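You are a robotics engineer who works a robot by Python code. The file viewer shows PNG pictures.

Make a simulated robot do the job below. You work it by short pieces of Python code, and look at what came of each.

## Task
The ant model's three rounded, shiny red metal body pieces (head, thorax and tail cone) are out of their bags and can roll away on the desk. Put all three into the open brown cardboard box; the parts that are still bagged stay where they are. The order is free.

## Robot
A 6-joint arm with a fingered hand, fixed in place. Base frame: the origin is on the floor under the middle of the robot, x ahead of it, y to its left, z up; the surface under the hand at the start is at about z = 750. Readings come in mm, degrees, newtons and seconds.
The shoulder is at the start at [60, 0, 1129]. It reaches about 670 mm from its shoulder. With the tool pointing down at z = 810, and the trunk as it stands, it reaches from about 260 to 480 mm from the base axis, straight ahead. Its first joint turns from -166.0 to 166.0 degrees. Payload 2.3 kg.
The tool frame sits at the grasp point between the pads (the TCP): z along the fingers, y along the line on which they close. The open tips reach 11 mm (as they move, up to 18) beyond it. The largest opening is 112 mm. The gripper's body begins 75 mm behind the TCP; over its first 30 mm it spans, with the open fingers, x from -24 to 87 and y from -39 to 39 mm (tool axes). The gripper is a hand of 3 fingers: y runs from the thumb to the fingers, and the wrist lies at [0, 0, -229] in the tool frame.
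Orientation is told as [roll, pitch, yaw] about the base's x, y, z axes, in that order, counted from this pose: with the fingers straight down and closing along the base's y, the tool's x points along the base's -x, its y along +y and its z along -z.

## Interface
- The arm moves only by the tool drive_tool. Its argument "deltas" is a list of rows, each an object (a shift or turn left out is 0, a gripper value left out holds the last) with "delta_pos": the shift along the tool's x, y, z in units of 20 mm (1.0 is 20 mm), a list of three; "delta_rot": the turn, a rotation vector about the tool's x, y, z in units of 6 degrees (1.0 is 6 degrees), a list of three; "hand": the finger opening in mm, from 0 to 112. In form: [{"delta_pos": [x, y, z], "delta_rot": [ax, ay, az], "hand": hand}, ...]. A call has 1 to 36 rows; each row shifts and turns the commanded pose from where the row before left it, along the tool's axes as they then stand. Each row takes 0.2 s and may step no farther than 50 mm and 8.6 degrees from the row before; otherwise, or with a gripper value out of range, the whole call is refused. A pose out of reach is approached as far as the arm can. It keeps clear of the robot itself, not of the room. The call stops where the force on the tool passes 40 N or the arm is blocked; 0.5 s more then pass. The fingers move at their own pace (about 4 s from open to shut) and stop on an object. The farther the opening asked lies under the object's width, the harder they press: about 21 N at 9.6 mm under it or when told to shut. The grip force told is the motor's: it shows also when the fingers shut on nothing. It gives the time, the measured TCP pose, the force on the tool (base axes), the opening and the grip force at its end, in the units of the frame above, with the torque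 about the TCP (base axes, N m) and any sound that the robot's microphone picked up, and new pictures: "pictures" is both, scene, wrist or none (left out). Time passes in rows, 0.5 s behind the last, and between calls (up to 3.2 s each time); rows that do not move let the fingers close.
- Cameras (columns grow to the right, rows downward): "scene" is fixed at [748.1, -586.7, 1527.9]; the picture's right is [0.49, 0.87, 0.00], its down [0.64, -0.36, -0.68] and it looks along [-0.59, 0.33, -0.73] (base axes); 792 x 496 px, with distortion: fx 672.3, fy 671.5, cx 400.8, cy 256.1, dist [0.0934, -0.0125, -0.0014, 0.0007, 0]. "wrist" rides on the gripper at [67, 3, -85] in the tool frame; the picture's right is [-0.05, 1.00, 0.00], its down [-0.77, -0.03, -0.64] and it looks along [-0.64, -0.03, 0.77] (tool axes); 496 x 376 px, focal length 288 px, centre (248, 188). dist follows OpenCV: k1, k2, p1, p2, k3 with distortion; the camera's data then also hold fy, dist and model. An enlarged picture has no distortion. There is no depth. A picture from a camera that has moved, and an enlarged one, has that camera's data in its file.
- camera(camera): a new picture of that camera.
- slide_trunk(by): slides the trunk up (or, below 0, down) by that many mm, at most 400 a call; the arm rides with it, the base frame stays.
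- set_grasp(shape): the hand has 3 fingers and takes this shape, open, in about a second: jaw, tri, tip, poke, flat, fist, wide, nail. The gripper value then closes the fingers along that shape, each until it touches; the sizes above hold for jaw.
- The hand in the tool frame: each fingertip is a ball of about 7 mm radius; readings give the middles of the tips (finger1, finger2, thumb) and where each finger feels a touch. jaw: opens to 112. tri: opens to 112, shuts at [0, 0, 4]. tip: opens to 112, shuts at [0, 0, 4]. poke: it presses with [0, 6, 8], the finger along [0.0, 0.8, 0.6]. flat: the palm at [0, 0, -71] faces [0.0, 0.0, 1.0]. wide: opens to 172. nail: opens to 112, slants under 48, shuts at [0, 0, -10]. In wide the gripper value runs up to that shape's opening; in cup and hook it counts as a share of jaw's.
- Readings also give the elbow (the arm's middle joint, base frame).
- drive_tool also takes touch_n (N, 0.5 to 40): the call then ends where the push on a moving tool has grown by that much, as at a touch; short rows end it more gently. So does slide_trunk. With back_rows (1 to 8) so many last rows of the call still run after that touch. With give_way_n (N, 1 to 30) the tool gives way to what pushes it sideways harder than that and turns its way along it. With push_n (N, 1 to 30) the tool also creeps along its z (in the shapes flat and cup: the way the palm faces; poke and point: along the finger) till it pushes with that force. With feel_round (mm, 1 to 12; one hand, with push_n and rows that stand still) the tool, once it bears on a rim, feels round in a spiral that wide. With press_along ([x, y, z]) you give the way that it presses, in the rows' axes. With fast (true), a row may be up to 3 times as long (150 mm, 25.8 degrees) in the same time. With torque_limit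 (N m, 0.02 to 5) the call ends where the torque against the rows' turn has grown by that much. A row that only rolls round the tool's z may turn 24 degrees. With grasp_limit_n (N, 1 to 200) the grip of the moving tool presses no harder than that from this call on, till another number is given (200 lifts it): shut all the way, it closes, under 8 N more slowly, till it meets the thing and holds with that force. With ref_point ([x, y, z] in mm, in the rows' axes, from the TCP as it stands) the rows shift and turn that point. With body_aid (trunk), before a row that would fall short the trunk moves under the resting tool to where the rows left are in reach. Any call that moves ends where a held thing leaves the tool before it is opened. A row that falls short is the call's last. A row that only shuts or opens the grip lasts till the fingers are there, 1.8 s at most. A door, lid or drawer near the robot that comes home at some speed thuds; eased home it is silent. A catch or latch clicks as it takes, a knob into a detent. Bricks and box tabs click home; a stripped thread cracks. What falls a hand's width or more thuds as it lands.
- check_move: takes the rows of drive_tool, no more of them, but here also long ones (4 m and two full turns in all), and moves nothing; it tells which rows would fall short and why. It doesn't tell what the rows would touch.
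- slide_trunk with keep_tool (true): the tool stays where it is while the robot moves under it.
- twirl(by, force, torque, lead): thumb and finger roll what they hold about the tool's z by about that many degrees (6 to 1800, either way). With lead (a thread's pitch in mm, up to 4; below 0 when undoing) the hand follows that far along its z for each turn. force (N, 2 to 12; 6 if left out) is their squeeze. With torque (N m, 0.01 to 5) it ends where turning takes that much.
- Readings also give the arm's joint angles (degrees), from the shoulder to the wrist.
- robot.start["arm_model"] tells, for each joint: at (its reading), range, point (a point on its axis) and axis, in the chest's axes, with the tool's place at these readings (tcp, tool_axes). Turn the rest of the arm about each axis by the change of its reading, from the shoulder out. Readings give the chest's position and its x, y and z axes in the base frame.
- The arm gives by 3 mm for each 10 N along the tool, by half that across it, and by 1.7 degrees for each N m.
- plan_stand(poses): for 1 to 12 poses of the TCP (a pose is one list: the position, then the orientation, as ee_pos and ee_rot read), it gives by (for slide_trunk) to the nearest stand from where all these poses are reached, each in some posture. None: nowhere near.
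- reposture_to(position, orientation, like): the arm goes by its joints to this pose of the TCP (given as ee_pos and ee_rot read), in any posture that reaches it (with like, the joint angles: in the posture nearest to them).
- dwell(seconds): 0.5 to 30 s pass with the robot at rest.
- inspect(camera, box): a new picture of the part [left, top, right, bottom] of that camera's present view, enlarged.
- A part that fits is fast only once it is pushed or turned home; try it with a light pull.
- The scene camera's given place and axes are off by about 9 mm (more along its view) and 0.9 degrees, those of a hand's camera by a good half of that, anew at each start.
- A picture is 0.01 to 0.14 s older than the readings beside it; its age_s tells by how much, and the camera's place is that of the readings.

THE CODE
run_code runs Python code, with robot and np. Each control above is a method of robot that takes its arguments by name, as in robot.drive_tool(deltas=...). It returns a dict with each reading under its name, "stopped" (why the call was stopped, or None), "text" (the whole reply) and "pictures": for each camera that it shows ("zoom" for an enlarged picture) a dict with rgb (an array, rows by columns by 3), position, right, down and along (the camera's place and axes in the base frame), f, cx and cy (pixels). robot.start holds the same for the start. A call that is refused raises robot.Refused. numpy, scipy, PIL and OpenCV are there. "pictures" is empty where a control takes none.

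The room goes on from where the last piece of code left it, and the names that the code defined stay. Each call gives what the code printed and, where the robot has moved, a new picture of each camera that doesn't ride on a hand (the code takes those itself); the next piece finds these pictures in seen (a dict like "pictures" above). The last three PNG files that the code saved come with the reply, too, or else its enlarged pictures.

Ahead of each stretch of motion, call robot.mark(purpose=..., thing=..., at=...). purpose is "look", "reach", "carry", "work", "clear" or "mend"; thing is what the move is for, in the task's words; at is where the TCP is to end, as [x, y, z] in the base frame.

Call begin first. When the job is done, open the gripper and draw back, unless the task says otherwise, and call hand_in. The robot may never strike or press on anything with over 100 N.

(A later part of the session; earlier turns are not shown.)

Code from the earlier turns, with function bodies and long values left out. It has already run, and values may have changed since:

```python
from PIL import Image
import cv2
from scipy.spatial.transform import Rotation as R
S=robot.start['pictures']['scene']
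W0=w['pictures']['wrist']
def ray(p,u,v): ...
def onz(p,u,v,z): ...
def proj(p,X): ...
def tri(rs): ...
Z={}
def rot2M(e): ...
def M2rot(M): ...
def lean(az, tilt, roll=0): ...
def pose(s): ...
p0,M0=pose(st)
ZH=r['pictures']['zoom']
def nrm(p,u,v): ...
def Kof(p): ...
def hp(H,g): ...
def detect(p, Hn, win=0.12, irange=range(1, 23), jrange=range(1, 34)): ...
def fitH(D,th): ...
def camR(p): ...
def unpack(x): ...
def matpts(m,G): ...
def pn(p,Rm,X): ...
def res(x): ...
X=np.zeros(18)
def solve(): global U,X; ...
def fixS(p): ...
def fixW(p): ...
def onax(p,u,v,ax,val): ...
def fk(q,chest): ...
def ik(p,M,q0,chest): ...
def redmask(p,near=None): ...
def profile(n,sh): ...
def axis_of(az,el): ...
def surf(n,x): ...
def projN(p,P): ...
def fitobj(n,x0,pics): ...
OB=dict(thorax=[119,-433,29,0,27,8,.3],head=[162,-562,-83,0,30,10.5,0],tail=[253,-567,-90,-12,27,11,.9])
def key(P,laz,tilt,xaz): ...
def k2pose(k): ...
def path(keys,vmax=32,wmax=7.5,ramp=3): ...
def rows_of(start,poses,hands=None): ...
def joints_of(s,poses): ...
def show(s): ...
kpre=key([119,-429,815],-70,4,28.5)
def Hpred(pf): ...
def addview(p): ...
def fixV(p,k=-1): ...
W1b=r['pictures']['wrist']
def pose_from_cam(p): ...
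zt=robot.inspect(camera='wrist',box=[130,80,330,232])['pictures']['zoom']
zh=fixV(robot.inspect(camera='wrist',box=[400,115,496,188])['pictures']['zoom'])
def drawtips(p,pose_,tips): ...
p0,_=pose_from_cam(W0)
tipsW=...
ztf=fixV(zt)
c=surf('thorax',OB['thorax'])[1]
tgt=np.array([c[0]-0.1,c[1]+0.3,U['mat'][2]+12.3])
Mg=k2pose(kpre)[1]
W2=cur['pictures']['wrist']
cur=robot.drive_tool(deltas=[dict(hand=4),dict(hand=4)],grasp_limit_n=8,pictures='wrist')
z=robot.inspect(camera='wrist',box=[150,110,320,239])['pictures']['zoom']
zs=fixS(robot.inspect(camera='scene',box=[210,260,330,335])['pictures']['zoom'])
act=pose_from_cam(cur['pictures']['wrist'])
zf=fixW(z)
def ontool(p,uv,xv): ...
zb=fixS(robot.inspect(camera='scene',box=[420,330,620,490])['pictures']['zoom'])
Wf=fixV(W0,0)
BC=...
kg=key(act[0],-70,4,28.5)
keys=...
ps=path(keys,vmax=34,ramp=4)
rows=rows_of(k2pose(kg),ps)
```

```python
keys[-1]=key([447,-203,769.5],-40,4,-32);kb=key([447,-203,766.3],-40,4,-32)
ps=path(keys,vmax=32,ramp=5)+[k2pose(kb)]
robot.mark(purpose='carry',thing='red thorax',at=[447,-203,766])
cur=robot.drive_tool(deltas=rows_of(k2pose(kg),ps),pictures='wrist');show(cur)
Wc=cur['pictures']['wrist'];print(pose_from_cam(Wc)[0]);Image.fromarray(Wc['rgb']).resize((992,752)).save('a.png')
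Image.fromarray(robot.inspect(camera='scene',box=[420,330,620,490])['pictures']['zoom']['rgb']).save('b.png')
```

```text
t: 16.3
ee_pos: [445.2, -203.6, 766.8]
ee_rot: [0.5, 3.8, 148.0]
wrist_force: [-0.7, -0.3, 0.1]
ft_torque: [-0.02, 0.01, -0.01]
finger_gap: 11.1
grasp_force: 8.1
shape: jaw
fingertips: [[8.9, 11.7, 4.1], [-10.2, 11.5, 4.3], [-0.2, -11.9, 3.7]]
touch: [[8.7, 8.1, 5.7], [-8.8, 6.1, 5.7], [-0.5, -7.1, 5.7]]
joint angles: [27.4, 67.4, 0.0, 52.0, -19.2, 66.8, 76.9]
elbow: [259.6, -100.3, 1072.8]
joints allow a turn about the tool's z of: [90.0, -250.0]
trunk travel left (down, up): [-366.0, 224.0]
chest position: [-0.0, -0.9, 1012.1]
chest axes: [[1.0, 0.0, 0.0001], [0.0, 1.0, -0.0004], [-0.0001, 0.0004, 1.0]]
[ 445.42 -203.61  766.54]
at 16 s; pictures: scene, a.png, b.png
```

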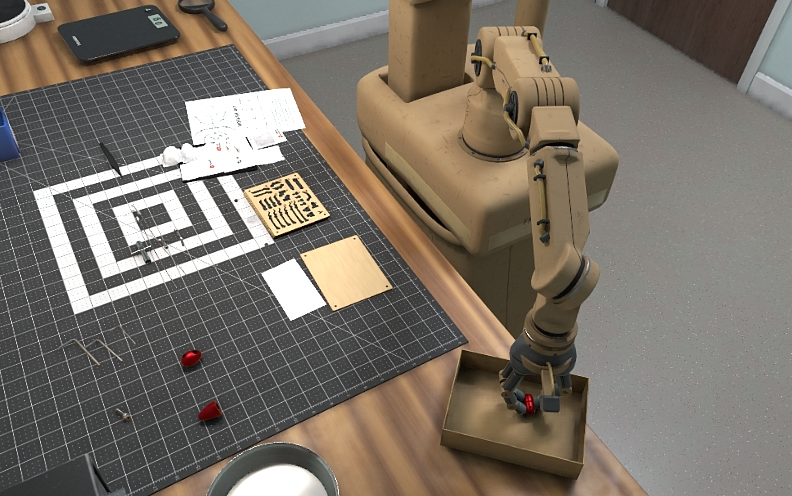

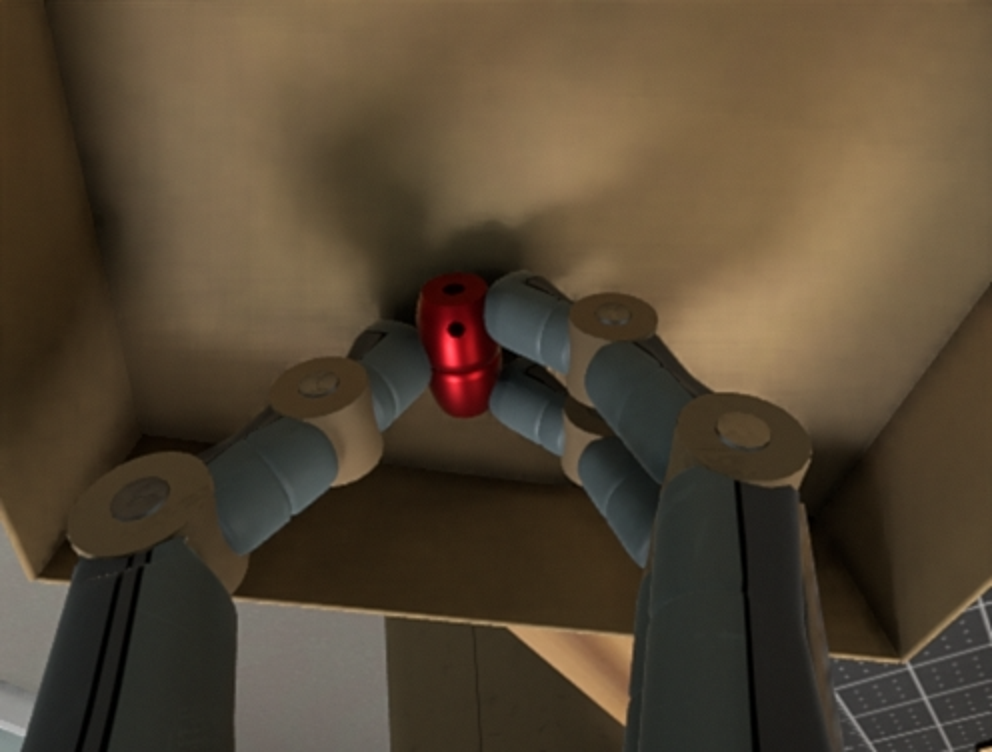

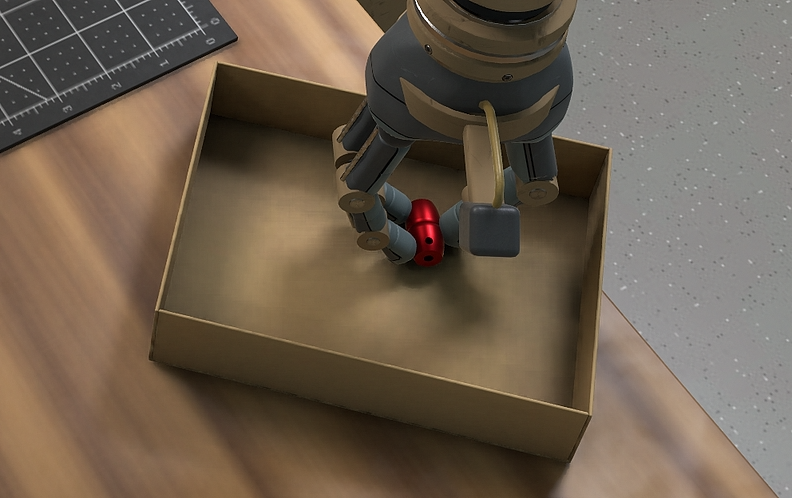

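```python
from scipy.optimize import minimize
OB['head']=fitobj('head',OB['head'],[fixS(Z['head']),fixV(zh,1)])
OB['tail']=fitobj('tail',OB['tail'],[fixS(Z['tail'])])
def Mof(laz,t,phi): return lean(laz,t,180)@R.from_euler('z',-phi,degrees=True).as_matrix()
print('y axis with roll',Mof(-80,38,15)[:,1])
TIPS=[(10,4.2,1),(-10,4.2,1),(0,3.5,-1)]
def zmin(M,gap=34,clear=7.6):
    o=gap/2+7.3
    return U['mat'][2]+clear-min((M@np.array(t))[2] for t in [(-10,o,4.2),(-10,12,4.2),(0,-o,3.4),(0,-14,3.6)])
def contacts(P,p,M,rad=6.5):
    Q=(P-p)@M;out=[]
    for x,z,sg in TIPS:
        d2=rad**2-(Q[:,0]-x)**2-(Q[:,2]-z)**2
        if d2.max()<=0: out.append(None);continue
        y=np.where(d2>0,sg*Q[:,1]+np.sqrt(np.maximum(d2,0)),-99);k=y.argmax();cc=np.array([x,sg*y[k],z])
        out.append((cc,Q[k],(Q[k]-cc)/rad))
    return out
def need(cs):
    if cs[1] is None or cs[2] is None: return 90,90,90
    d=cs[2][1]-cs[1][1];d/=np.linalg.norm(d);two=np.degrees(np.arccos(min(d@cs[1][2],-d@cs[2][2])))
    if cs[0] is None: return 90,two,90
    a,b,c=[k[1] for k in cs];un=lambda v:v/np.linalg.norm(v,axis=-1,keepdims=True)
    w,s=np.meshgrid(np.linspace(.3,.6,7),np.linspace(-.1,.4,26));w=w[...,None];s=s[...,None]
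    f1=w*un(c-a)+s*un(b-a);f2=(1-w)*un(c-b)+s*un(a-b);f3=-f1-f2
    m=np.minimum(np.minimum(un(f1)@cs[0][2],un(f2)@cs[1][2]),un(f3)@cs[2][2]).max()
    return np.degrees(np.arccos(m)),two,np.degrees(np.arccos(-cs[0][2][1]))
def study(n,laz,t,phi,ds):
    P,c=surf(n,OB[n]);M=Mof(laz,t,phi);h=np.cross(M[:,1],[0,0,-1]);h/=np.linalg.norm(h)
    for d in ds:
        p=np.r_[c[:2],zmin(M)]-np.r_[4*M[:2,2],0]+h*d;cs=contacts(P,p,M)
        print(n,laz,t,phi,'d',d,p.round(1),np.round(need(cs)),[None if k is None else round(float(k[0][1]),1) for k in cs],'reach',np.linalg.norm(p-229*M[:,2]-[60,-2.5,1011.2]).round())
for laz,t,phi in [(-80,37,0),(-80,37,15),(-88,37,15)]: study('head',laz,t,phi,(-2,0,2))
for laz,t,phi in [(-80,49,0),(-80,49,8),(-80,49,15),(-84,50,12)]: study('tail',laz,t,phi,(-8,-6,-4,-2,0))
```

```text
head [ 163.46 -562.92  -75.73    2.91   28.88    9.66    0.08] centre [ 163.46 -562.92  763.94] rms 0.21
tail [ 255.41 -570.02  -91.48  -12.06   26.08   10.24    0.93] centre [ 255.41 -570.02  762.88] rms 0.04
y axis with roll [-0.92 -0.37  0.16]
head -80 37 0 d -2 [ 162.7 -558.6  771.3] [25. 35. 41.] [12.0, 14.2, -15.3] reach 431.0
head -80 37 0 d 0 [ 163.  -560.5  771.3] [29. 24. 43.] [11.3, 14.8, -15.6] reach 433.0
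head -80 37 0 d 2 [ 163.4 -562.5  771.3] [26. 17. 50.] [10.4, 15.4, -15.7] reach 435.0
head -80 37 15 d -2 [ 162.3 -558.7  769.2] [24. 20. 32.] [13.9, 12.5, -16.2] reach 432.0
head -80 37 15 d 0 [ 163.  -560.5  769.2] [19. 22. 37.] [13.4, 13.5, -16.3] reach 434.0
head -80 37 15 d 2 [ 163.8 -562.4  769.2] [15. 12. 33.] [12.6, 14.2, -16.2] reach 436.0
head -88 37 15 d -2 [ 162.9 -558.6  769.2] [21. 30. 30.] [13.4, 13.1, -16.1] reach 434.0
head -88 37 15 d 0 [ 163.4 -560.5  769.2] [17. 19. 35.] [12.9, 13.8, -16.3] reach 436.0
head -88 37 15 d 2 [ 163.9 -562.5  769.2] [21. 12. 37.] [12.1, 14.4, -16.3] reach 438.0
tail -80 49 0 d -8 [ 253.5 -559.2  772.2] [30. 10. 58.] [7.7, 13.7, -18.2] reach 429.0
tail -80 49 0 d -6 [ 253.8 -561.1  772.2] [35. 11. 60.] [6.7, 14.1, -17.6] reach 431.0
tail -80 49 0 d -4 [ 254.2 -563.1  772.2] [32. 14. 65.] [5.2, 14.4, -16.9] reach 433.0
tail -80 49 0 d -2 [ 254.5 -565.1  772.2] [32. 14. 81.] [2.6, 14.7, -16.2] reach 435.0
tail -80 49 0 d 0 [ 254.9 -567.1  772.2] [90. 17. 90.] [None, 14.9, -15.3] reach 437.0
tail -80 49 8 d -8 [ 252.8 -559.3  770.9] [34. 12. 49.] [8.8, 11.9, -19.9] reach 429.0
tail -80 49 8 d -6 [ 253.3 -561.3  770.9] [33. 16. 48.] [8.1, 12.5, -19.4] reach 431.0
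tail -80 49 8 d -4 [ 253.8 -563.2  770.9] [30. 15. 60.] [7.2, 13.0, -18.7] reach 433.0
tail -80 49 8 d -2 [ 254.4 -565.1  770.9] [26. 15. 65.] [5.9, 13.4, -17.9] reach 435.0
tail -80 49 8 d 0 [ 254.9 -567.1  770.9] [30. 18. 70.] [3.7, 13.7, -17.0] reach 437.0
tail -80 49 15 d -8 [ 252.2 -559.5  769.6] [30. 18. 40.] [9.9, 10.4, -21.0] reach 429.0
tail -80 49 15 d -6 [ 252.8 -561.4  769.6] [30. 18. 49.] [9.4, 11.2, -20.6] reach 431.0
tail -80 49 15 d -4 [ 253.5 -563.3  769.6] [26. 17. 50.] [8.8, 11.8, -19.9] reach 433.0
tail -80 49 15 d -2 [ 254.2 -565.2  769.6] [32. 16. 54.] [7.8, 12.4, -19.0] reach 435.0
tail -80 49 15 d 0 [ 254.9 -567.1  769.6] [33. 26. 60.] [6.5, 12.8, -18.0] reach 437.0
tail -84 50 12 d -8 [ 253.2 -559.2  770.2] [27. 13. 43.] [9.4, 11.9, -19.8] reach 431.0
tail -84 50 12 d -6 [ 253.7 -561.1  770.2] [33. 15. 54.] [8.8, 12.4, -19.2] reach 433.0
tail -84 50 12 d -4 [ 254.1 -563.1  770.2] [28. 14. 54.] [8.0, 12.9, -18.6] reach 435.0
tail -84 50 12 d -2 [ 254.6 -565.   770.2] [25. 13. 58.] [6.8, 13.2, -17.8] reach 436.0
tail -84 50 12 d 0 [ 255.1 -567.   770.2] [24. 16. 66.] [5.1, 13.5, -17.0] reach 438.0
at 16 s; pictures: none, as the robot has not moved
```

```python
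def grasp_pose(n,laz,t,phi,d,gap=36,clear=7.8):
    P,c=surf(n,OB[n]);M=Mof(laz,t,phi);h=np.cross(M[:,1],[0,0,-1]);h/=np.linalg.norm(h)
    yh=np.r_[M[:2,1],0];yh/=np.linalg.norm(yh)
    p=np.r_[c[:2],zmin(M,gap,clear)]-np.r_[4*M[:2,2],0]+h*d
    for _ in range(2):
        cs=contacts(P,p,M);mid=(0.7*cs[1][0][1]+0.3*cs[0][0][1]+cs[2][0][1]+0.5)/2;p=p+yh*mid
    cs=contacts(P,p,M);print(n,p,np.round(need(cs)),[round(float(k[0][1]),1) for k in cs])
    return p,M
ph,Mh=grasp_pose('head',-82,38,14,1.5)
kpre=key(ph+[-2,12,42],-82,38,-68)
keys=[kb,key([446,-204,815],-40,5,-33),key([415,-280,848],-48,12,-38),key([300,-470,850],-68,28,-55),kpre]
ps=path(keys,vmax=34,ramp=4);joints_of(cur,ps)
rows=rows_of(k2pose(kb),ps,[28]*4+[36]*(len(ps)-4));ck=robot.check_move(deltas=rows)['text'];print(len(rows),ck)
if ck.startswith('every row'):
    robot.mark(purpose='clear',thing='red thorax',at=[447,-203,766])
    cur=robot.drive_tool(deltas=[dict(hand=28)]);print(cur['finger_gap'],cur['stopped'],cur['wrist_force'])
    robot.mark(purpose='reach',thing='red head',at=[float(a) for a in ph.round()])
    cur=robot.drive_tool(deltas=rows,pictures='wrist');show(cur)
    W3=robot.camera(camera='wrist')['pictures']['wrist'];act=pose_from_cam(W3);print(ps[-1][0],act[0],M2rot(ps[-1][1]),M2rot(act[1]))
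    Image.fromarray(W3['rgb']).resize((992,752)).save('a.png');addview(W3)
```

```text
head [ 164.62 -561.55  769.59] [17. 11. 36.] [13.2, 15.2, -15.1]
[ 447. -203.  775.] [ 27.  65.   0.  54. -19.  67.  77.] 0.0 420.0
[ 447. -203.  791.] [ 27.  63.   0.  55. -20.  69.  77.] 0.0 419.0
[ 446. -204.  816.] [ 27.  59.   0.  56. -21.  71.  77.] 0.0 417.0
[ 437. -228.  835.] [ 30.  55.   0.  59. -21.  69.  76.] 0.0 413.0
[ 425. -258.  845.] [ 34.  53.   0.  61. -21.  67.  75.] 0.0 410.0
[ 412. -288.  848.] [ 38.  52.   0.  62. -20.  63.  75.] 0.0 407.0
[ 399. -318.  849.] [ 42.  52.   0.  63. -19.  59.  75.] 0.0 407.0
[ 385. -348.  849.] [ 46.  53.   0.  61. -19.  57.  75.] 0.0 409.0
[ 370. -378.  850.] [ 49.  54.   0.  59. -19.  54.  75.] 0.0 412.0
[ 353. -406.  850.] [ 53.  56.   0.  57. -18.  53.  74.] 0.0 416.0
[ 334. -434.  850.] [ 56.  58.   0.  54. -18.  51.  74.] 0.0 419.0
[ 312. -458.  850.] [ 60.  59.   0.  53. -17.  48.  74.] 0.0 420.0
[ 288. -480.  849.] [ 63.  59.   0.  53. -16.  45.  74.] 0.0 421.0
[ 261. -500.  845.] [ 67.  60.   0.  53. -15.  41.  75.] 0.0 420.0
[ 234. -517.  838.] [ 70.  62.   0.  54. -14.  36.  75.] 0.0 419.0
[ 206. -532.  829.] [ 74.  63.   0.  55. -13.  31.  76.] 0.0 418.0
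[ 185. -542.  820.] [ 76.  65.   0.  55. -12.  27.  77.] 0.0 418.0
[ 170. -547.  815.] [ 78.  66.   0.  55. -12.  25.  78.] 0.0 417.0
[ 163. -550.  812.] [ 79.  66.   0.  56. -12.  24.  78.] 0.0 417.0
19 every row is in reach
fingertips at the last pose, as now bent (base frame): [[155.0, -563.0, 815.0], [148.0, -549.0, 803.0], [174.0, -548.0, 806.0]]
27.0 None [0.2, 0.2, 0.3]
t: 22.5
ee_pos: [162.1, -551.3, 810.7]
ee_rot: [10.8, 36.5, 115.9]
wrist_force: [0.2, -0.3, 0.4]
ft_torque: [0.06, 0.0, -0.02]
finger_gap: 35.4
grasp_force: 0.1
shape: jaw
fingertips: [[9.1, 24.6, 5.1], [-10.0, 24.6, 4.0], [0.2, -26.3, 4.4]]
joint angles: [78.5, 67.1, 0.0, 53.6, -12.2, 25.0, 77.6]
elbow: [105.2, -217.5, 1073.9]
joints allow a turn about the tool's z of: [90.0, -250.0]
trunk travel left (down, up): [-366.0, 224.0]
chest position: [-1.9, -1.0, 1011.6]
chest axes: [[1.0, 0.0, 0.001], [0.0, 1.0, 0.0004], [-0.001, -0.0004, 1.0]]
[ 162.62 -549.55  811.59] [ 162.3  -550.49  810.91] [ 10.7   36.68 115.56] [ 10.91  36.63 115.88]
grid pts 49 0.18197652725788854
cost 85.44501243600797 
scene [ 14.6  -16.37   6.72   0.93   1.65  -0.3 ] [0.98 1.1  0.91 0.01 0.06 0.06] 
wrist [ 6.74 -0.86  3.04  0.47  0.55 -0.35] [0.27 0.33 0.56 0.05 0.06 0.08] 
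mat [ 307.13 -224.7   753.92    0.02   25.4    25.41] [0.42 0.38 0.71 0.09 0.04 0.04]
[[ 0.13 -0.04 -0.   -0.03 -0.01 -0.02]
 [ 0.35 -0.02 -0.26  0.03  0.08 -0.01]
 [-0.3  -0.14  0.16 -0.    0.06 -0.01]
 [-0.26  0.23  0.04 -0.01 -0.09  0.03]]
at 23 s; pictures: scene, a.png
```

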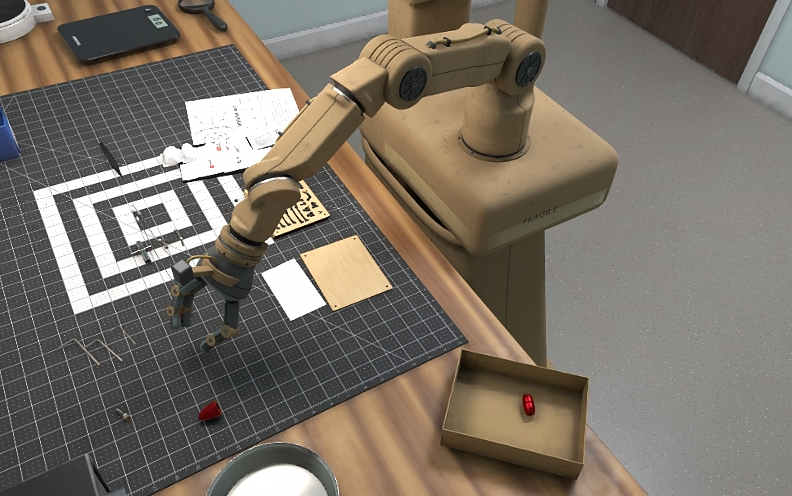

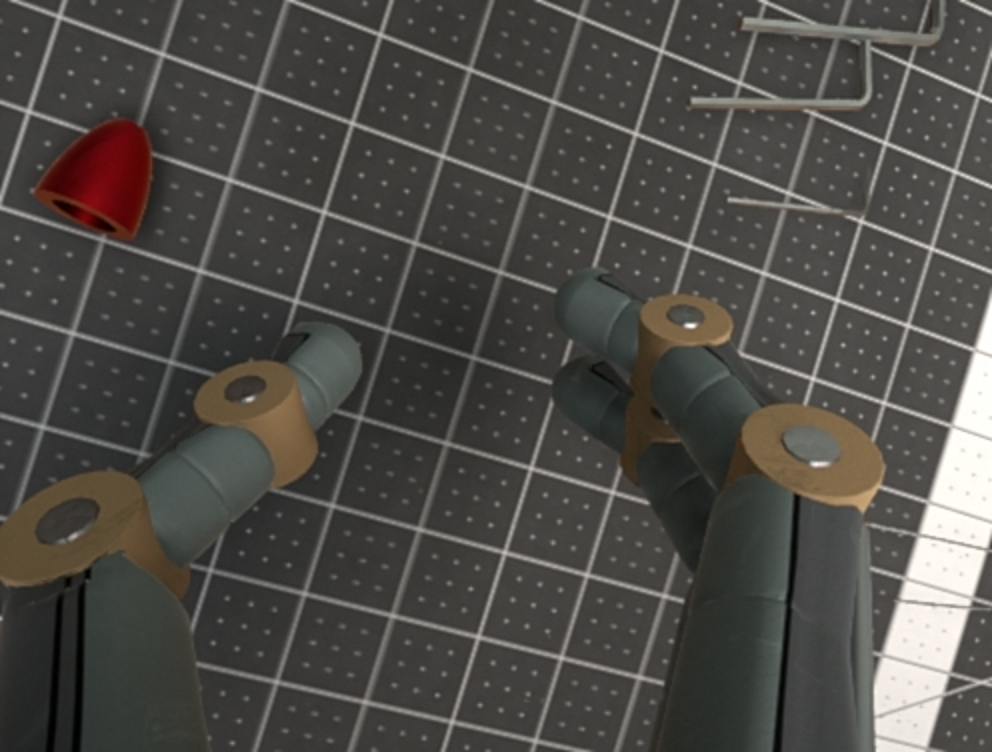

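```python
OB['head']=fitobj('head',OB['head'],[fixS(Z['head']),fixV(zh,1)])
ztl=robot.inspect(camera='wrist',box=[0,45,120,136])['pictures']['zoom']
OB['tail']=fitobj('tail',OB['tail'],[fixS(Z['tail']),fixV(ztl,3)])
zz=fixV(robot.inspect(camera='wrist',box=[230,100,390,221])['pictures']['zoom'])
P,c=surf('head',OB['head']);im=zz['rgb'].copy();cv2.polylines(im,[cv2.convexHull(projN(zz,P).round().astype('int32'))],True,(0,255,0))
P,c=surf('tail',OB['tail']);im2=ztl['rgb'].copy();cv2.polylines(im2,[cv2.convexHull(projN(fixV(ztl,3),P).round().astype('int32'))],True,(0,255,0))
Image.fromarray(np.hstack([im,im2])).save('a.png')
zs=fixS(robot.inspect(camera='scene',box=[130,290,270,378])['pictures']['zoom'])
drawtips(zs,act,cur['fingertips']).save('b.png')
ph,Mh=grasp_pose('head',-82,38,14,1.5)
```

```text
head [ 163.1  -564.17  -75.84    2.92   28.97    9.69    0.08] centre [ 163.1  -564.17  763.6 ] rms 0.21
tail [ 254.91 -571.4   -91.82  -12.17   26.39   10.16    0.93] centre [ 254.91 -571.4   762.43] rms 0.22
head [ 164.26 -562.81  769.22] [17. 12. 36.] [13.3, 15.3, -15.2]
at 23 s; pictures: a.png, b.png
```

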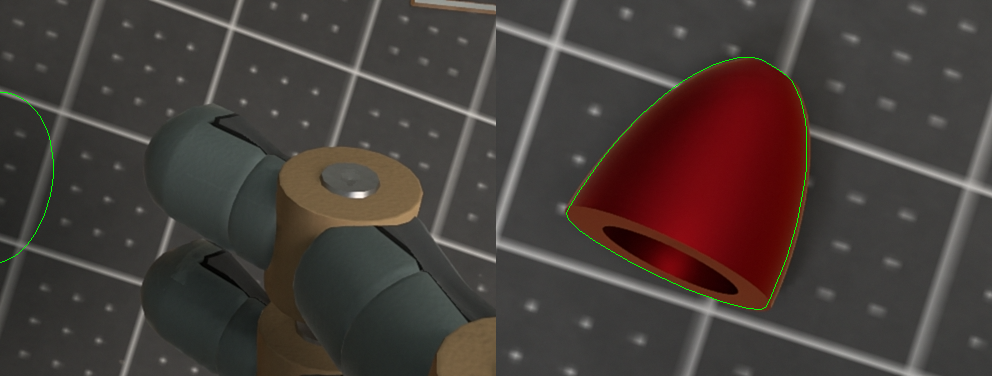

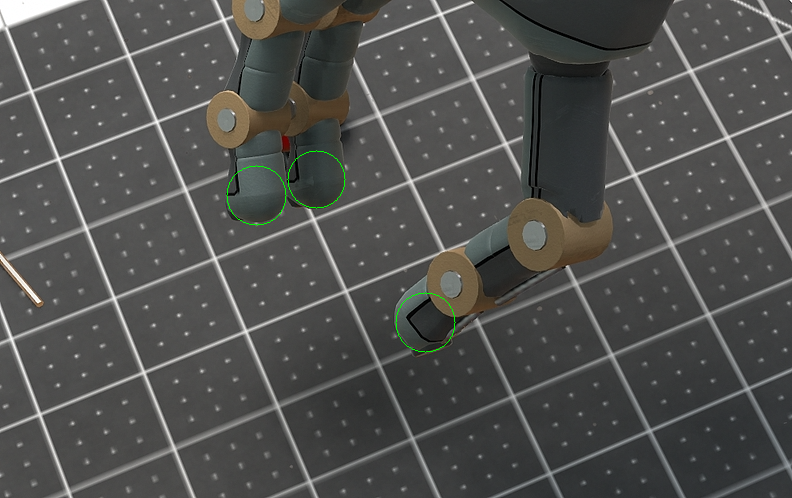

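```python
print(onz(zs,285,143,766),onz(zs,348,135,754))
zs2=fixS(robot.inspect(camera='scene',box=[150,295,220,339])['pictures']['zoom'])
Image.fromarray(zs2['rgb']).save('a.png')
g=onz(zs,285,143,764);print(proj(fixV(W3,3),g))
zz=fixV(robot.inspect(camera='wrist',box=[290,130,470,266])['pictures']['zoom'],3)
Image.fromarray(zz['rgb']).resize((992,752)).save('b.png')
Image.fromarray(robot.inspect(camera='scene',box=[0,200,400,450])['pictures']['zoom']['rgb']).save('c.png')
```

```text
[  86.97 -554.37  766.  ] [  81.67 -538.64  754.  ]
[355.09 217.08]
at 23 s; pictures: a.png, b.png, c.png
```

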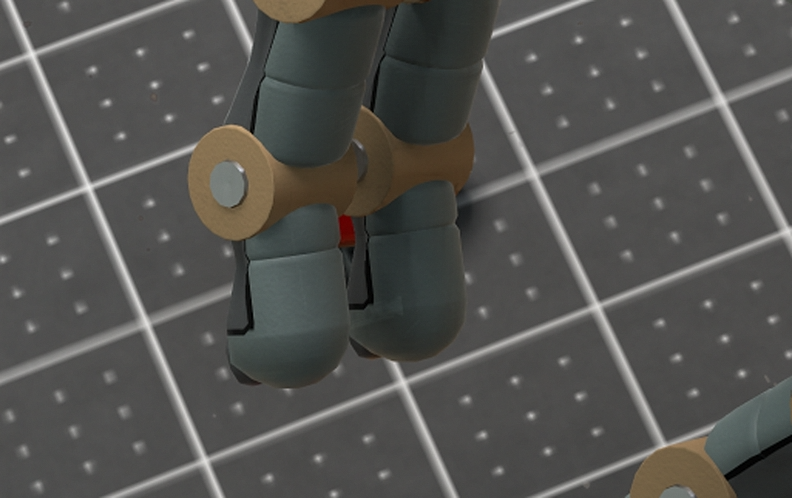

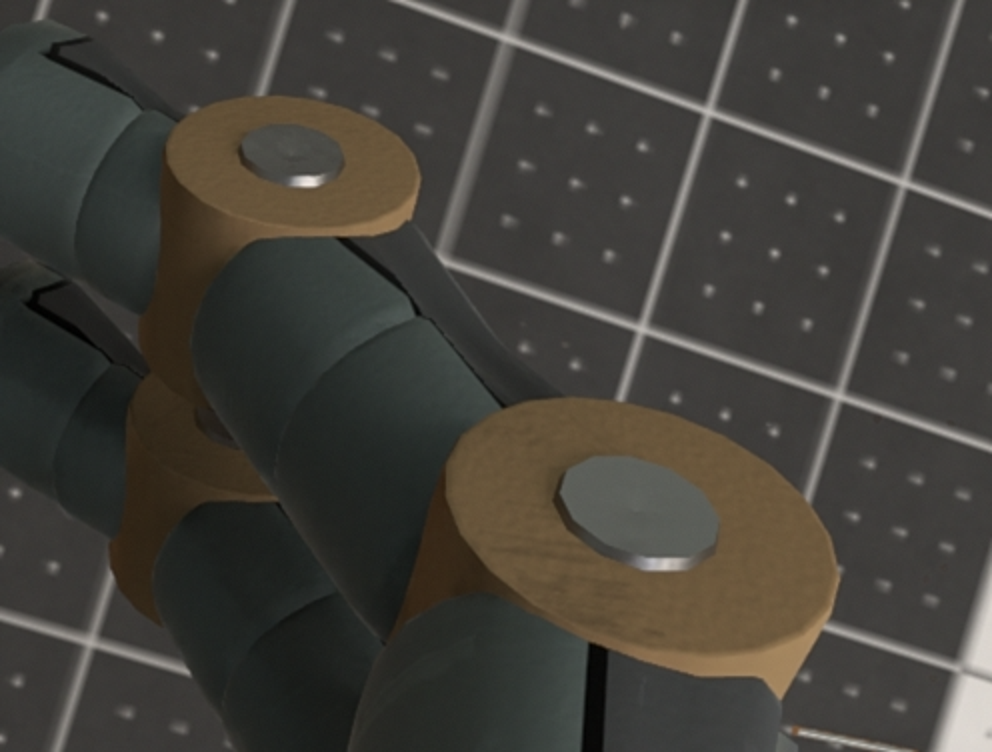

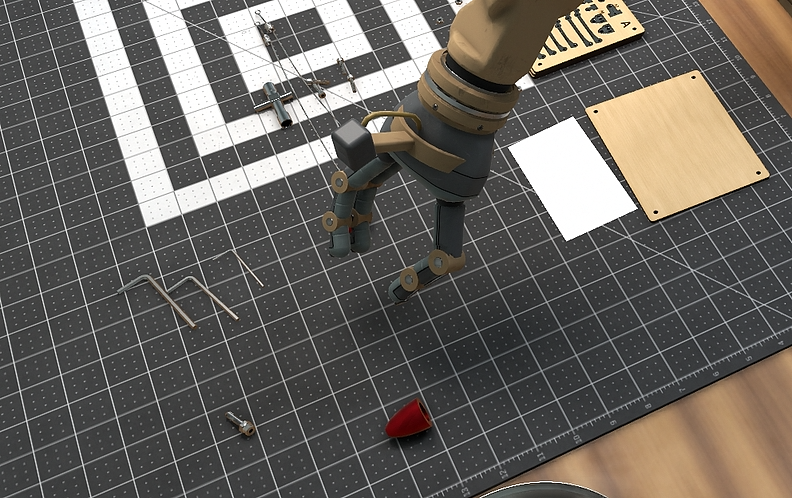

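```python
k1=kpre
kpre=key([80,-537,811],-88,34,-74)
ps=path([k1,kpre],vmax=26,ramp=2)
robot.mark(purpose='reach',thing='red head',at=[81,-548,769])
cur=robot.drive_tool(deltas=rows_of(k2pose(k1),ps),pictures='wrist');show(cur)
W4=robot.camera(camera='wrist')['pictures']['wrist'];act=pose_from_cam(W4);print(ps[-1][0],act[0],M2rot(ps[-1][1]),M2rot(act[1]))
Image.fromarray(W4['rgb']).resize((992,752)).save('a.png');addview(W4)
Z['head']=robot.inspect(camera='scene',box=[143,288,223,338])['pictures']['zoom'];Image.fromarray(Z['head']['rgb']).save('b.png')
```

```text
t: 23.9
ee_pos: [78.7, -537.2, 810.1]
ee_rot: [9.5, 32.8, 108.9]
wrist_force: [0.1, -0.6, -0.3]
ft_torque: [-0.01, 0.01, 0.02]
finger_gap: 35.4
grasp_force: 0.0
shape: jaw
fingertips: [[9.1, 24.6, 5.1], [-10.0, 24.6, 4.0], [0.2, -26.3, 4.4]]
joint angles: [87.7, 62.4, 0.0, 61.0, -7.5, 26.2, 70.2]
elbow: [66.0, -217.6, 1091.5]
joints allow a turn about the tool's z of: [100.0, -240.0]
trunk travel left (down, up): [-366.0, 224.0]
chest position: [-2.1, -0.9, 1011.6]
chest axes: [[1.0, 0.0, 0.0012], [0.0, 1.0, 0.0003], [-0.0012, -0.0003, 1.0]]
[  80. -537.  811.] [  78.46 -536.87  811.83] [  9.27  32.86 108.74] [  9.64  32.83 109.  ]
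grid pts 38 0.18571177401185882
cost 114.12497060437394 
scene [ 14.04 -17.15   6.73   0.93   1.71  -0.24] [0.92 1.   0.86 0.01 0.06 0.06] 
wrist [ 6.8  -0.78  3.31  0.49  0.49 -0.31] [0.25 0.33 0.55 0.05 0.05 0.07] 
mat [ 307.21 -224.95  754.19   -0.06   25.4    25.4 ] [0.41 0.36 0.69 0.08 0.04 0.04]
[[ 0.16 -0.06  0.05 -0.04 -0.02 -0.02]
 [ 0.4   0.12  0.1   0.01  0.09  0.01]
 [-0.26  0.    0.53 -0.03  0.07  0.01]
 [-0.51  0.21  0.52 -0.03 -0.03  0.07]
 [ 0.12 -0.23 -1.25  0.08 -0.08 -0.07]]
at 24 s; pictures: scene, a.png, b.png
```

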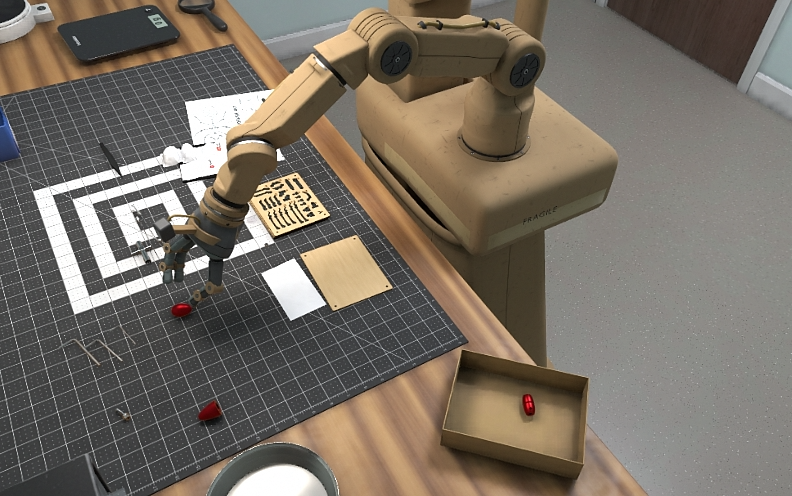

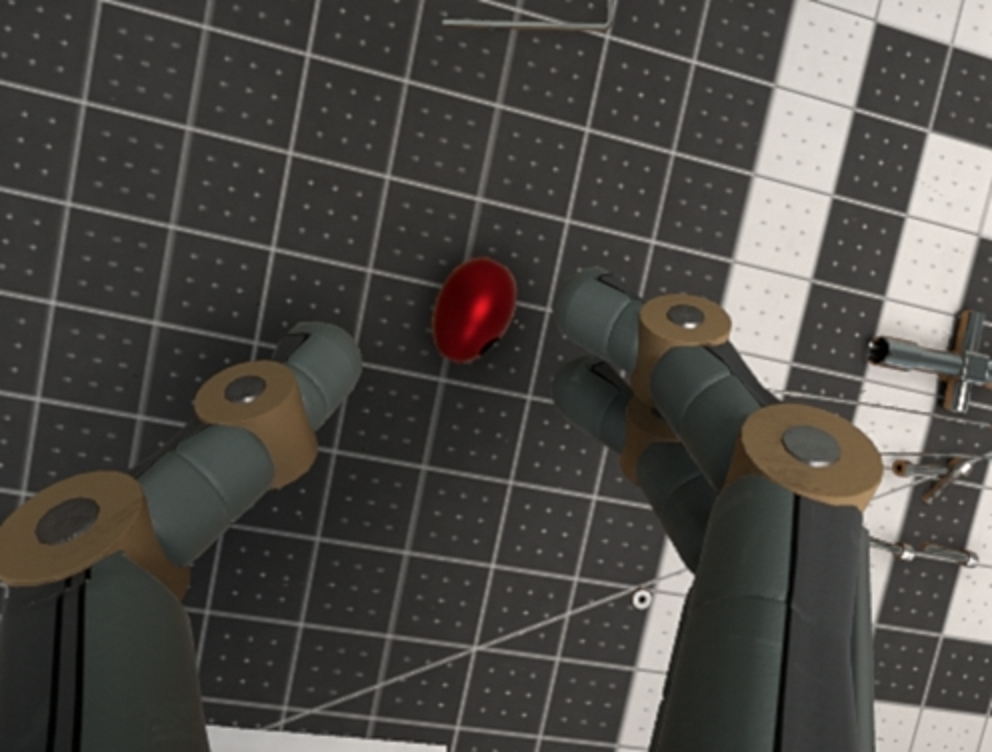

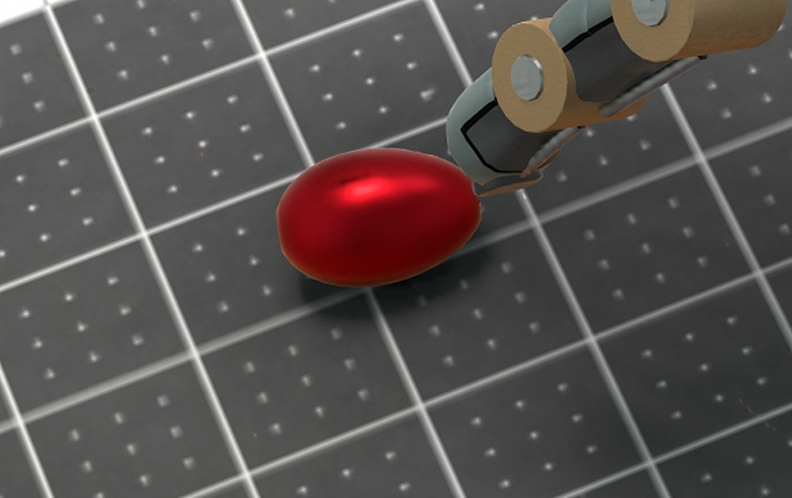

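```python
zh2=fixV(robot.inspect(camera='wrist',box=[180,110,300,201])['pictures']['zoom'],4)
x0=OB['head'].copy();x0[:3]=[80,-551,-103]
fitobj('head',x0,[zh2]);fitobj('head',x0,[fixS(Z['head'])])
OB['head']=fitobj('head',x0,[fixS(Z['head']),zh2])
for laz,t,phi in [(-95,34,0),(-95,34,8),(-100,35,6),(-100,35,12),(-105,35,12)]: study('head',laz,t,phi,(0,1.5,3))
ph,Mh=grasp_pose('head',-102,35,9,1.5)
kh=key(ph,-102,35,-93)
ps=path([kpre,key(ph+[0.5,3,20],-101,35,-91.5),kh],vmax=12,wmax=6,ramp=3);joints_of(cur,ps)
print(robot.check_move(deltas=rows_of(k2pose(kpre),ps))['text'])
print([ph+Mh@np.array(t) for t in cur['fingertips']])
```

```text
head [  74.29 -549.62 -104.55   -0.02   28.65    9.86    0.11] centre [  74.29 -549.62  764.1 ] rms 0.08
head [  75.2  -549.79 -107.62    0.02   28.68    9.8     0.09] centre [  75.2  -549.79  764.02] rms 0.09
head [  74.54 -549.7  -105.09    1.98   28.74    9.65    0.1 ] centre [  74.54 -549.7   763.83] rms 0.28
head -95 34 0 d 0 [  74.7 -547.5  770.9] [28. 13. 39.] [13.0, 14.0, -15.6] reach 421.0
head -95 34 0 d 1.5 [  74.6 -549.   770.9] [28. 10. 44.] [12.4, 14.6, -15.5] reach 423.0
head -95 34 0 d 3 [  74.5 -550.5  770.9] [20. 10. 43.] [11.6, 15.1, -15.4] reach 424.0
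head -95 34 8 d 0 [  74.7 -547.5  769.9] [27. 19. 38.] [13.9, 13.4, -16.1] reach 421.0
head -95 34 8 d 1.5 [  74.8 -549.   769.9] [20. 14. 35.] [13.3, 14.1, -16.0] reach 423.0
head -95 34 8 d 3 [  74.8 -550.5  769.9] [21. 10. 42.] [12.6, 14.7, -15.8] reach 424.0
head -100 35 6 d 0 [  74.9 -547.4  770.2] [27. 14. 38.] [13.1, 13.7, -15.9] reach 421.0
head -100 35 6 d 1.5 [  74.8 -548.9  770.2] [27. 13. 43.] [12.5, 14.3, -15.8] reach 422.0
head -100 35 6 d 3 [  74.7 -550.4  770.2] [19.  9. 41.] [11.8, 14.8, -15.7] reach 424.0
head -100 35 12 d 0 [  74.9 -547.4  769.4] [20. 10. 39.] [13.8, 13.3, -16.2] reach 421.0
head -100 35 12 d 1.5 [  74.9 -548.9  769.4] [12.  7. 36.] [13.3, 14.0, -16.1] reach 422.0
head -100 35 12 d 3 [  74.9 -550.4  769.4] [14. 13. 43.] [12.6, 14.6, -15.9] reach 424.0
head -105 35 12 d 0 [  75.1 -547.5  769.4] [24. 14. 35.] [13.5, 13.4, -16.1] reach 424.0
head -105 35 12 d 1.5 [  75.  -549.   769.4] [23. 11. 39.] [13.0, 14.0, -16.1] reach 426.0
head -105 35 12 d 3 [  74.9 -550.5  769.4] [15.  9. 37.] [12.3, 14.6, -15.9] reach 427.0
head [  75.79 -549.02  770.01] [20. 12. 36.] [13.5, 15.1, -15.1]
[  80. -538.  810.] [ 87.  62.   0.  62. -10.  26.  75.] 0.0 408.0
[  79. -540.  807.] [ 86.  63.   0.  61. -15.  26.  84.] 0.0 410.0
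[  78. -542.  801.] [ 85.  65.   0.  58. -23.  27.  97.] 0.0 413.0
[  76. -545.  792.] [ 84.  68.   0.  55. -30.  29. 107.] 0.0 418.0
[  76. -548.  781.] [ 84.  71.   0.  52. -31.  29. 110.] 0.0 422.0
[  76. -549.  774.] [ 84.  73.   0.  50. -32.  29. 111.] 0.0 424.0
[  76. -549.  770.] [ 84.  74.   0.  49. -32.  29. 111.] 0.0 425.0
every row is in reach
fingertips at the last pose, as now bent (base frame): [[50.0, -558.0, 773.0], [50.0, -542.0, 762.0], [100.0, -554.0, 764.0]]
[array([  50.62, -557.41,  773.2 ]), array([  51.04, -541.06,  763.28]), array([ 101.37, -553.76,  764.16])]
at 24 s; pictures: scene, 146_zoom.png
```

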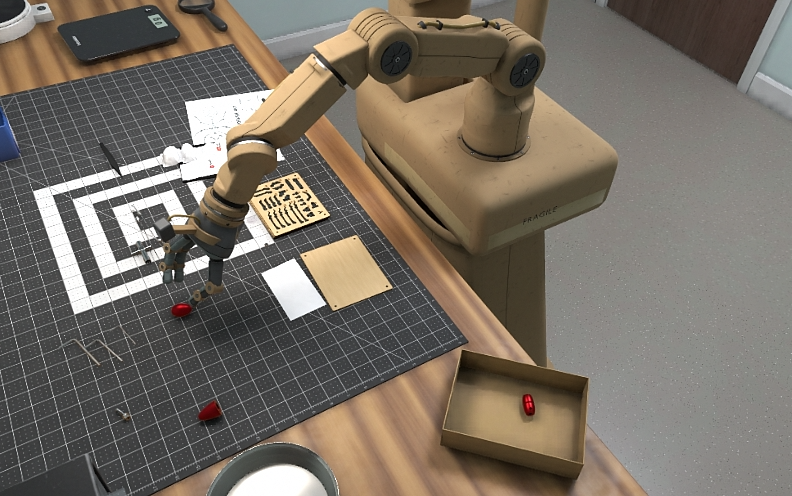

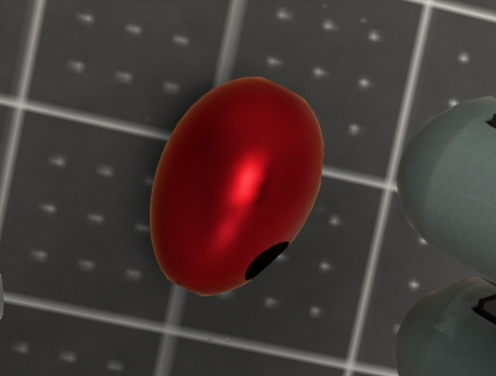

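```python
ph,Mh=grasp_pose('head',-100,35,12,1.5)
kh=key(ph,-100,35,-88);k1=key([79,-537.1,810.5],-88,34,-74)
ps=path([k1,key(ph+[0.5,3,20],-99,35,-87),kh],vmax=12,wmax=6,ramp=3)
robot.mark(purpose='reach',thing='red head',at=[float(a) for a in ph.round()])
cur=robot.drive_tool(deltas=rows_of(k2pose(k1),ps),touch_n=3,pictures='wrist');show(cur)
W5=robot.camera(camera='wrist')['pictures']['wrist'];act=pose_from_cam(W5);print(ps[-1][0],act[0],M2rot(ps[-1][1]),M2rot(act[1]))
Image.fromarray(W5['rgb']).resize((992,752)).save('a.png');addview(W5)
zh3=fixV(robot.inspect(camera='wrist',box=[160,115,310,229])['pictures']['zoom'])
xx=fitobj('head',OB['head'],[zh3]);pa=act[0]+X[-6:-3];print(pa,'head in tool',act[1].T@(surf('head',xx)[1]-pa),'planned',Mh.T@(surf('head',OB['head'])[1]-ph))
Image.fromarray(robot.inspect(camera='scene',box=[125,265,245,340])['pictures']['zoom']['rgb']).save('b.png')
```

```text
head [  75.86 -548.94  769.6 ] [17. 10. 38.] [14.0, 14.9, -15.1]
t: 26.4
ee_pos: [77.0, -547.7, 768.2]
ee_rot: [8.2, 33.9, 94.4]
wrist_force: [1.0, 0.1, -0.2]
ft_torque: [0.0, 0.01, 0.02]
finger_gap: 35.4
grasp_force: 0.1
shape: jaw
fingertips: [[9.1, 24.6, 5.1], [-10.0, 24.6, 4.0], [0.2, -26.3, 4.4]]
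joint angles: [84.5, 73.5, 0.0, 49.8, -29.1, 28.2, 103.8]
elbow: [83.6, -227.5, 1047.8]
joints allow a turn about the tool's z of: [70.0, -270.0]
trunk travel left (down, up): [-366.0, 224.0]
chest position: [-2.0, -1.0, 1011.6]
chest axes: [[1.0, 0.0, 0.0011], [0.0, 1.0, 0.0004], [-0.0011, -0.0004, 1.0]]
[  75.86 -548.94  769.6 ] [  75.62 -548.32  770.04] [ 8.28 34.13 94.55] [ 8.4  34.07 94.5 ]
grid pts 17 0.11413436937987553
cost 119.89441732990177 
scene [ 13.88 -17.51   6.7    0.94   1.74  -0.21] [0.87 0.94 0.82 0.01 0.05 0.05] 
wrist [ 6.77 -0.76  3.28  0.47  0.46 -0.27] [0.24 0.32 0.54 0.04 0.05 0.07] 
mat [ 307.3  -225.    754.18   -0.1    25.4    25.4 ] [0.4  0.36 0.67 0.07 0.03 0.04]
[[ 0.19 -0.03  0.03 -0.05 -0.01 -0.02]
 [ 0.37  0.13  0.06  0.02  0.09  0.  ]
 [-0.29  0.02  0.49 -0.02  0.08  0.  ]
 [-0.68  0.23  0.49 -0.02 -0.    0.07]
 [-0.06 -0.16 -1.28  0.08 -0.06 -0.07]
 [ 0.36 -0.16  0.16 -0.02 -0.08  0.01]]
head [  74.16 -549.58 -104.48    0.01   28.53    9.84    0.11] centre [  74.16 -549.58  764.07] rms 0.08
[  75.98 -548.48  770.2 ] head in tool [-2.64  1.05  5.83] planned [-2.7   0.61  5.29]
at 26 s; pictures: scene, a.png, b.png
```

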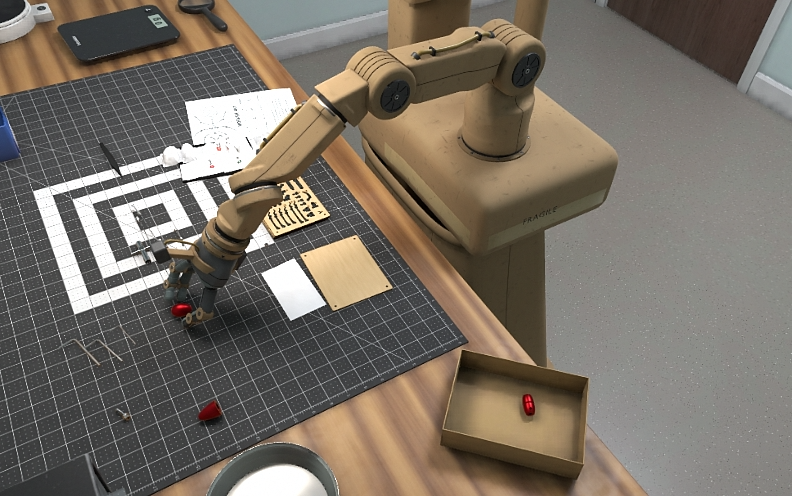

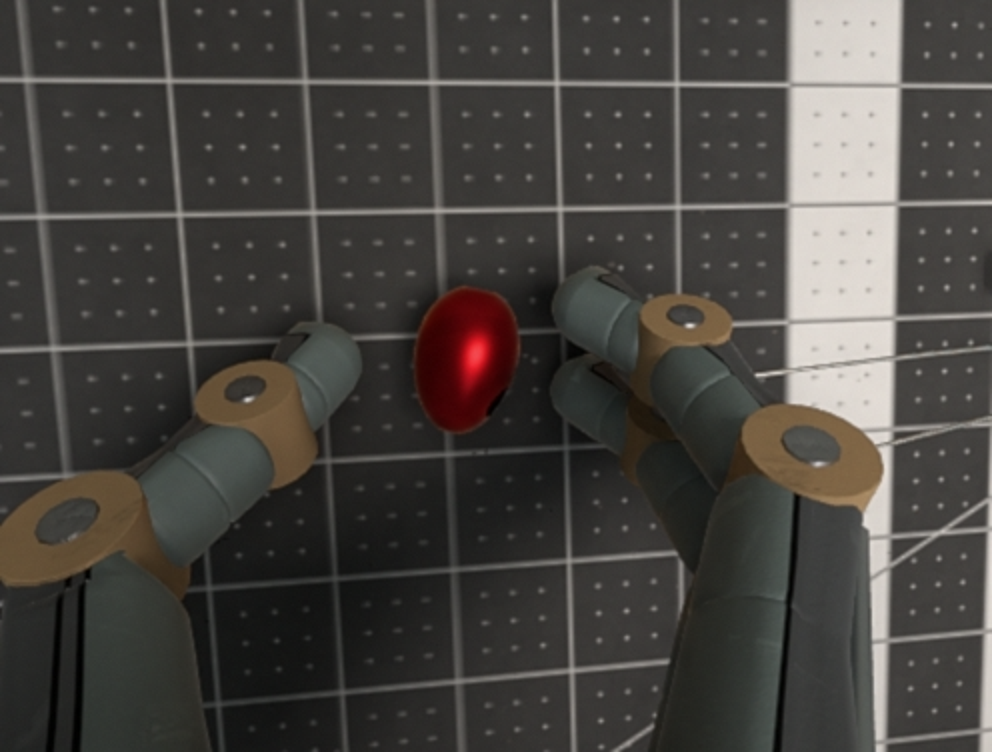

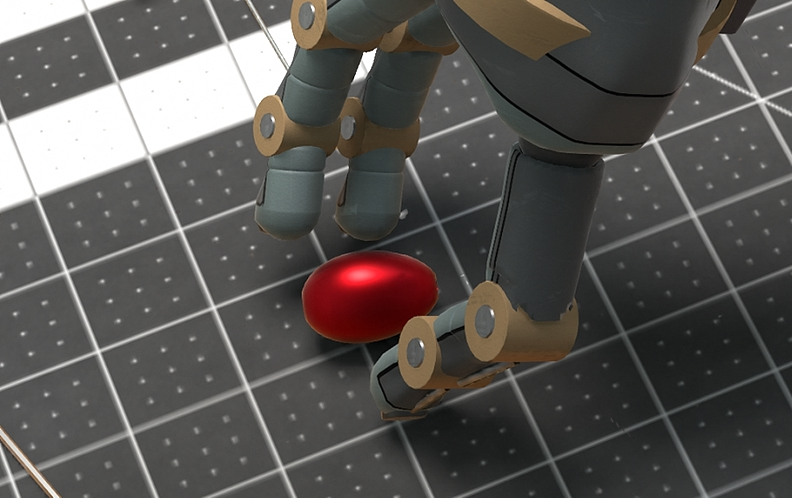

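```python
cur=robot.drive_tool(deltas=[dict(hand=6),dict(hand=6)],grasp_limit_n=6,pictures='wrist');show(cur)
z=robot.inspect(camera='wrist',box=[150,110,320,239])['pictures']['zoom']
Image.fromarray(z['rgb']).resize((992,752)).save('a.png')
Image.fromarray(robot.inspect(camera='scene',box=[125,265,245,340])['pictures']['zoom']['rgb']).save('b.png')
print('thorax in box',onz(fixS(S),528.5,404,760))
```

```text
t: 27.4
ee_pos: [76.9, -548.0, 768.4]
ee_rot: [8.2, 33.9, 94.4]
wrist_force: [0.3, 0.1, 0.7]
mean force: [-0.08, -0.23, 0.51]
ft_torque: [0.01, 0.0, -0.02]
finger_gap: 14.9
grasp_force: 4.2
shape: jaw
fingertips: [[9.8, 12.6, 3.6], [-10.0, 13.9, 3.8], [-0.2, -14.1, 3.3]]
touch: [[6.9, 8.9, 5.8], [-8.8, 9.2, 3.6], [-1.6, -8.9, 4.8]]
joint angles: [84.5, 73.5, 0.0, 49.7, -29.1, 28.3, 103.7]
elbow: [80.6, -226.1, 1048.4]
joints allow a turn about the tool's z of: [70.0, -270.0]
trunk travel left (down, up): [-366.0, 224.0]
chest position: [-2.0, -1.0, 1011.6]
chest axes: [[1.0, 0.0, 0.0011], [0.0, 1.0, 0.0004], [-0.0011, -0.0004, 1.0]]
thorax in box [ 445.87 -203.97  760.  ]
at 27 s; pictures: scene, a.png, b.png
```

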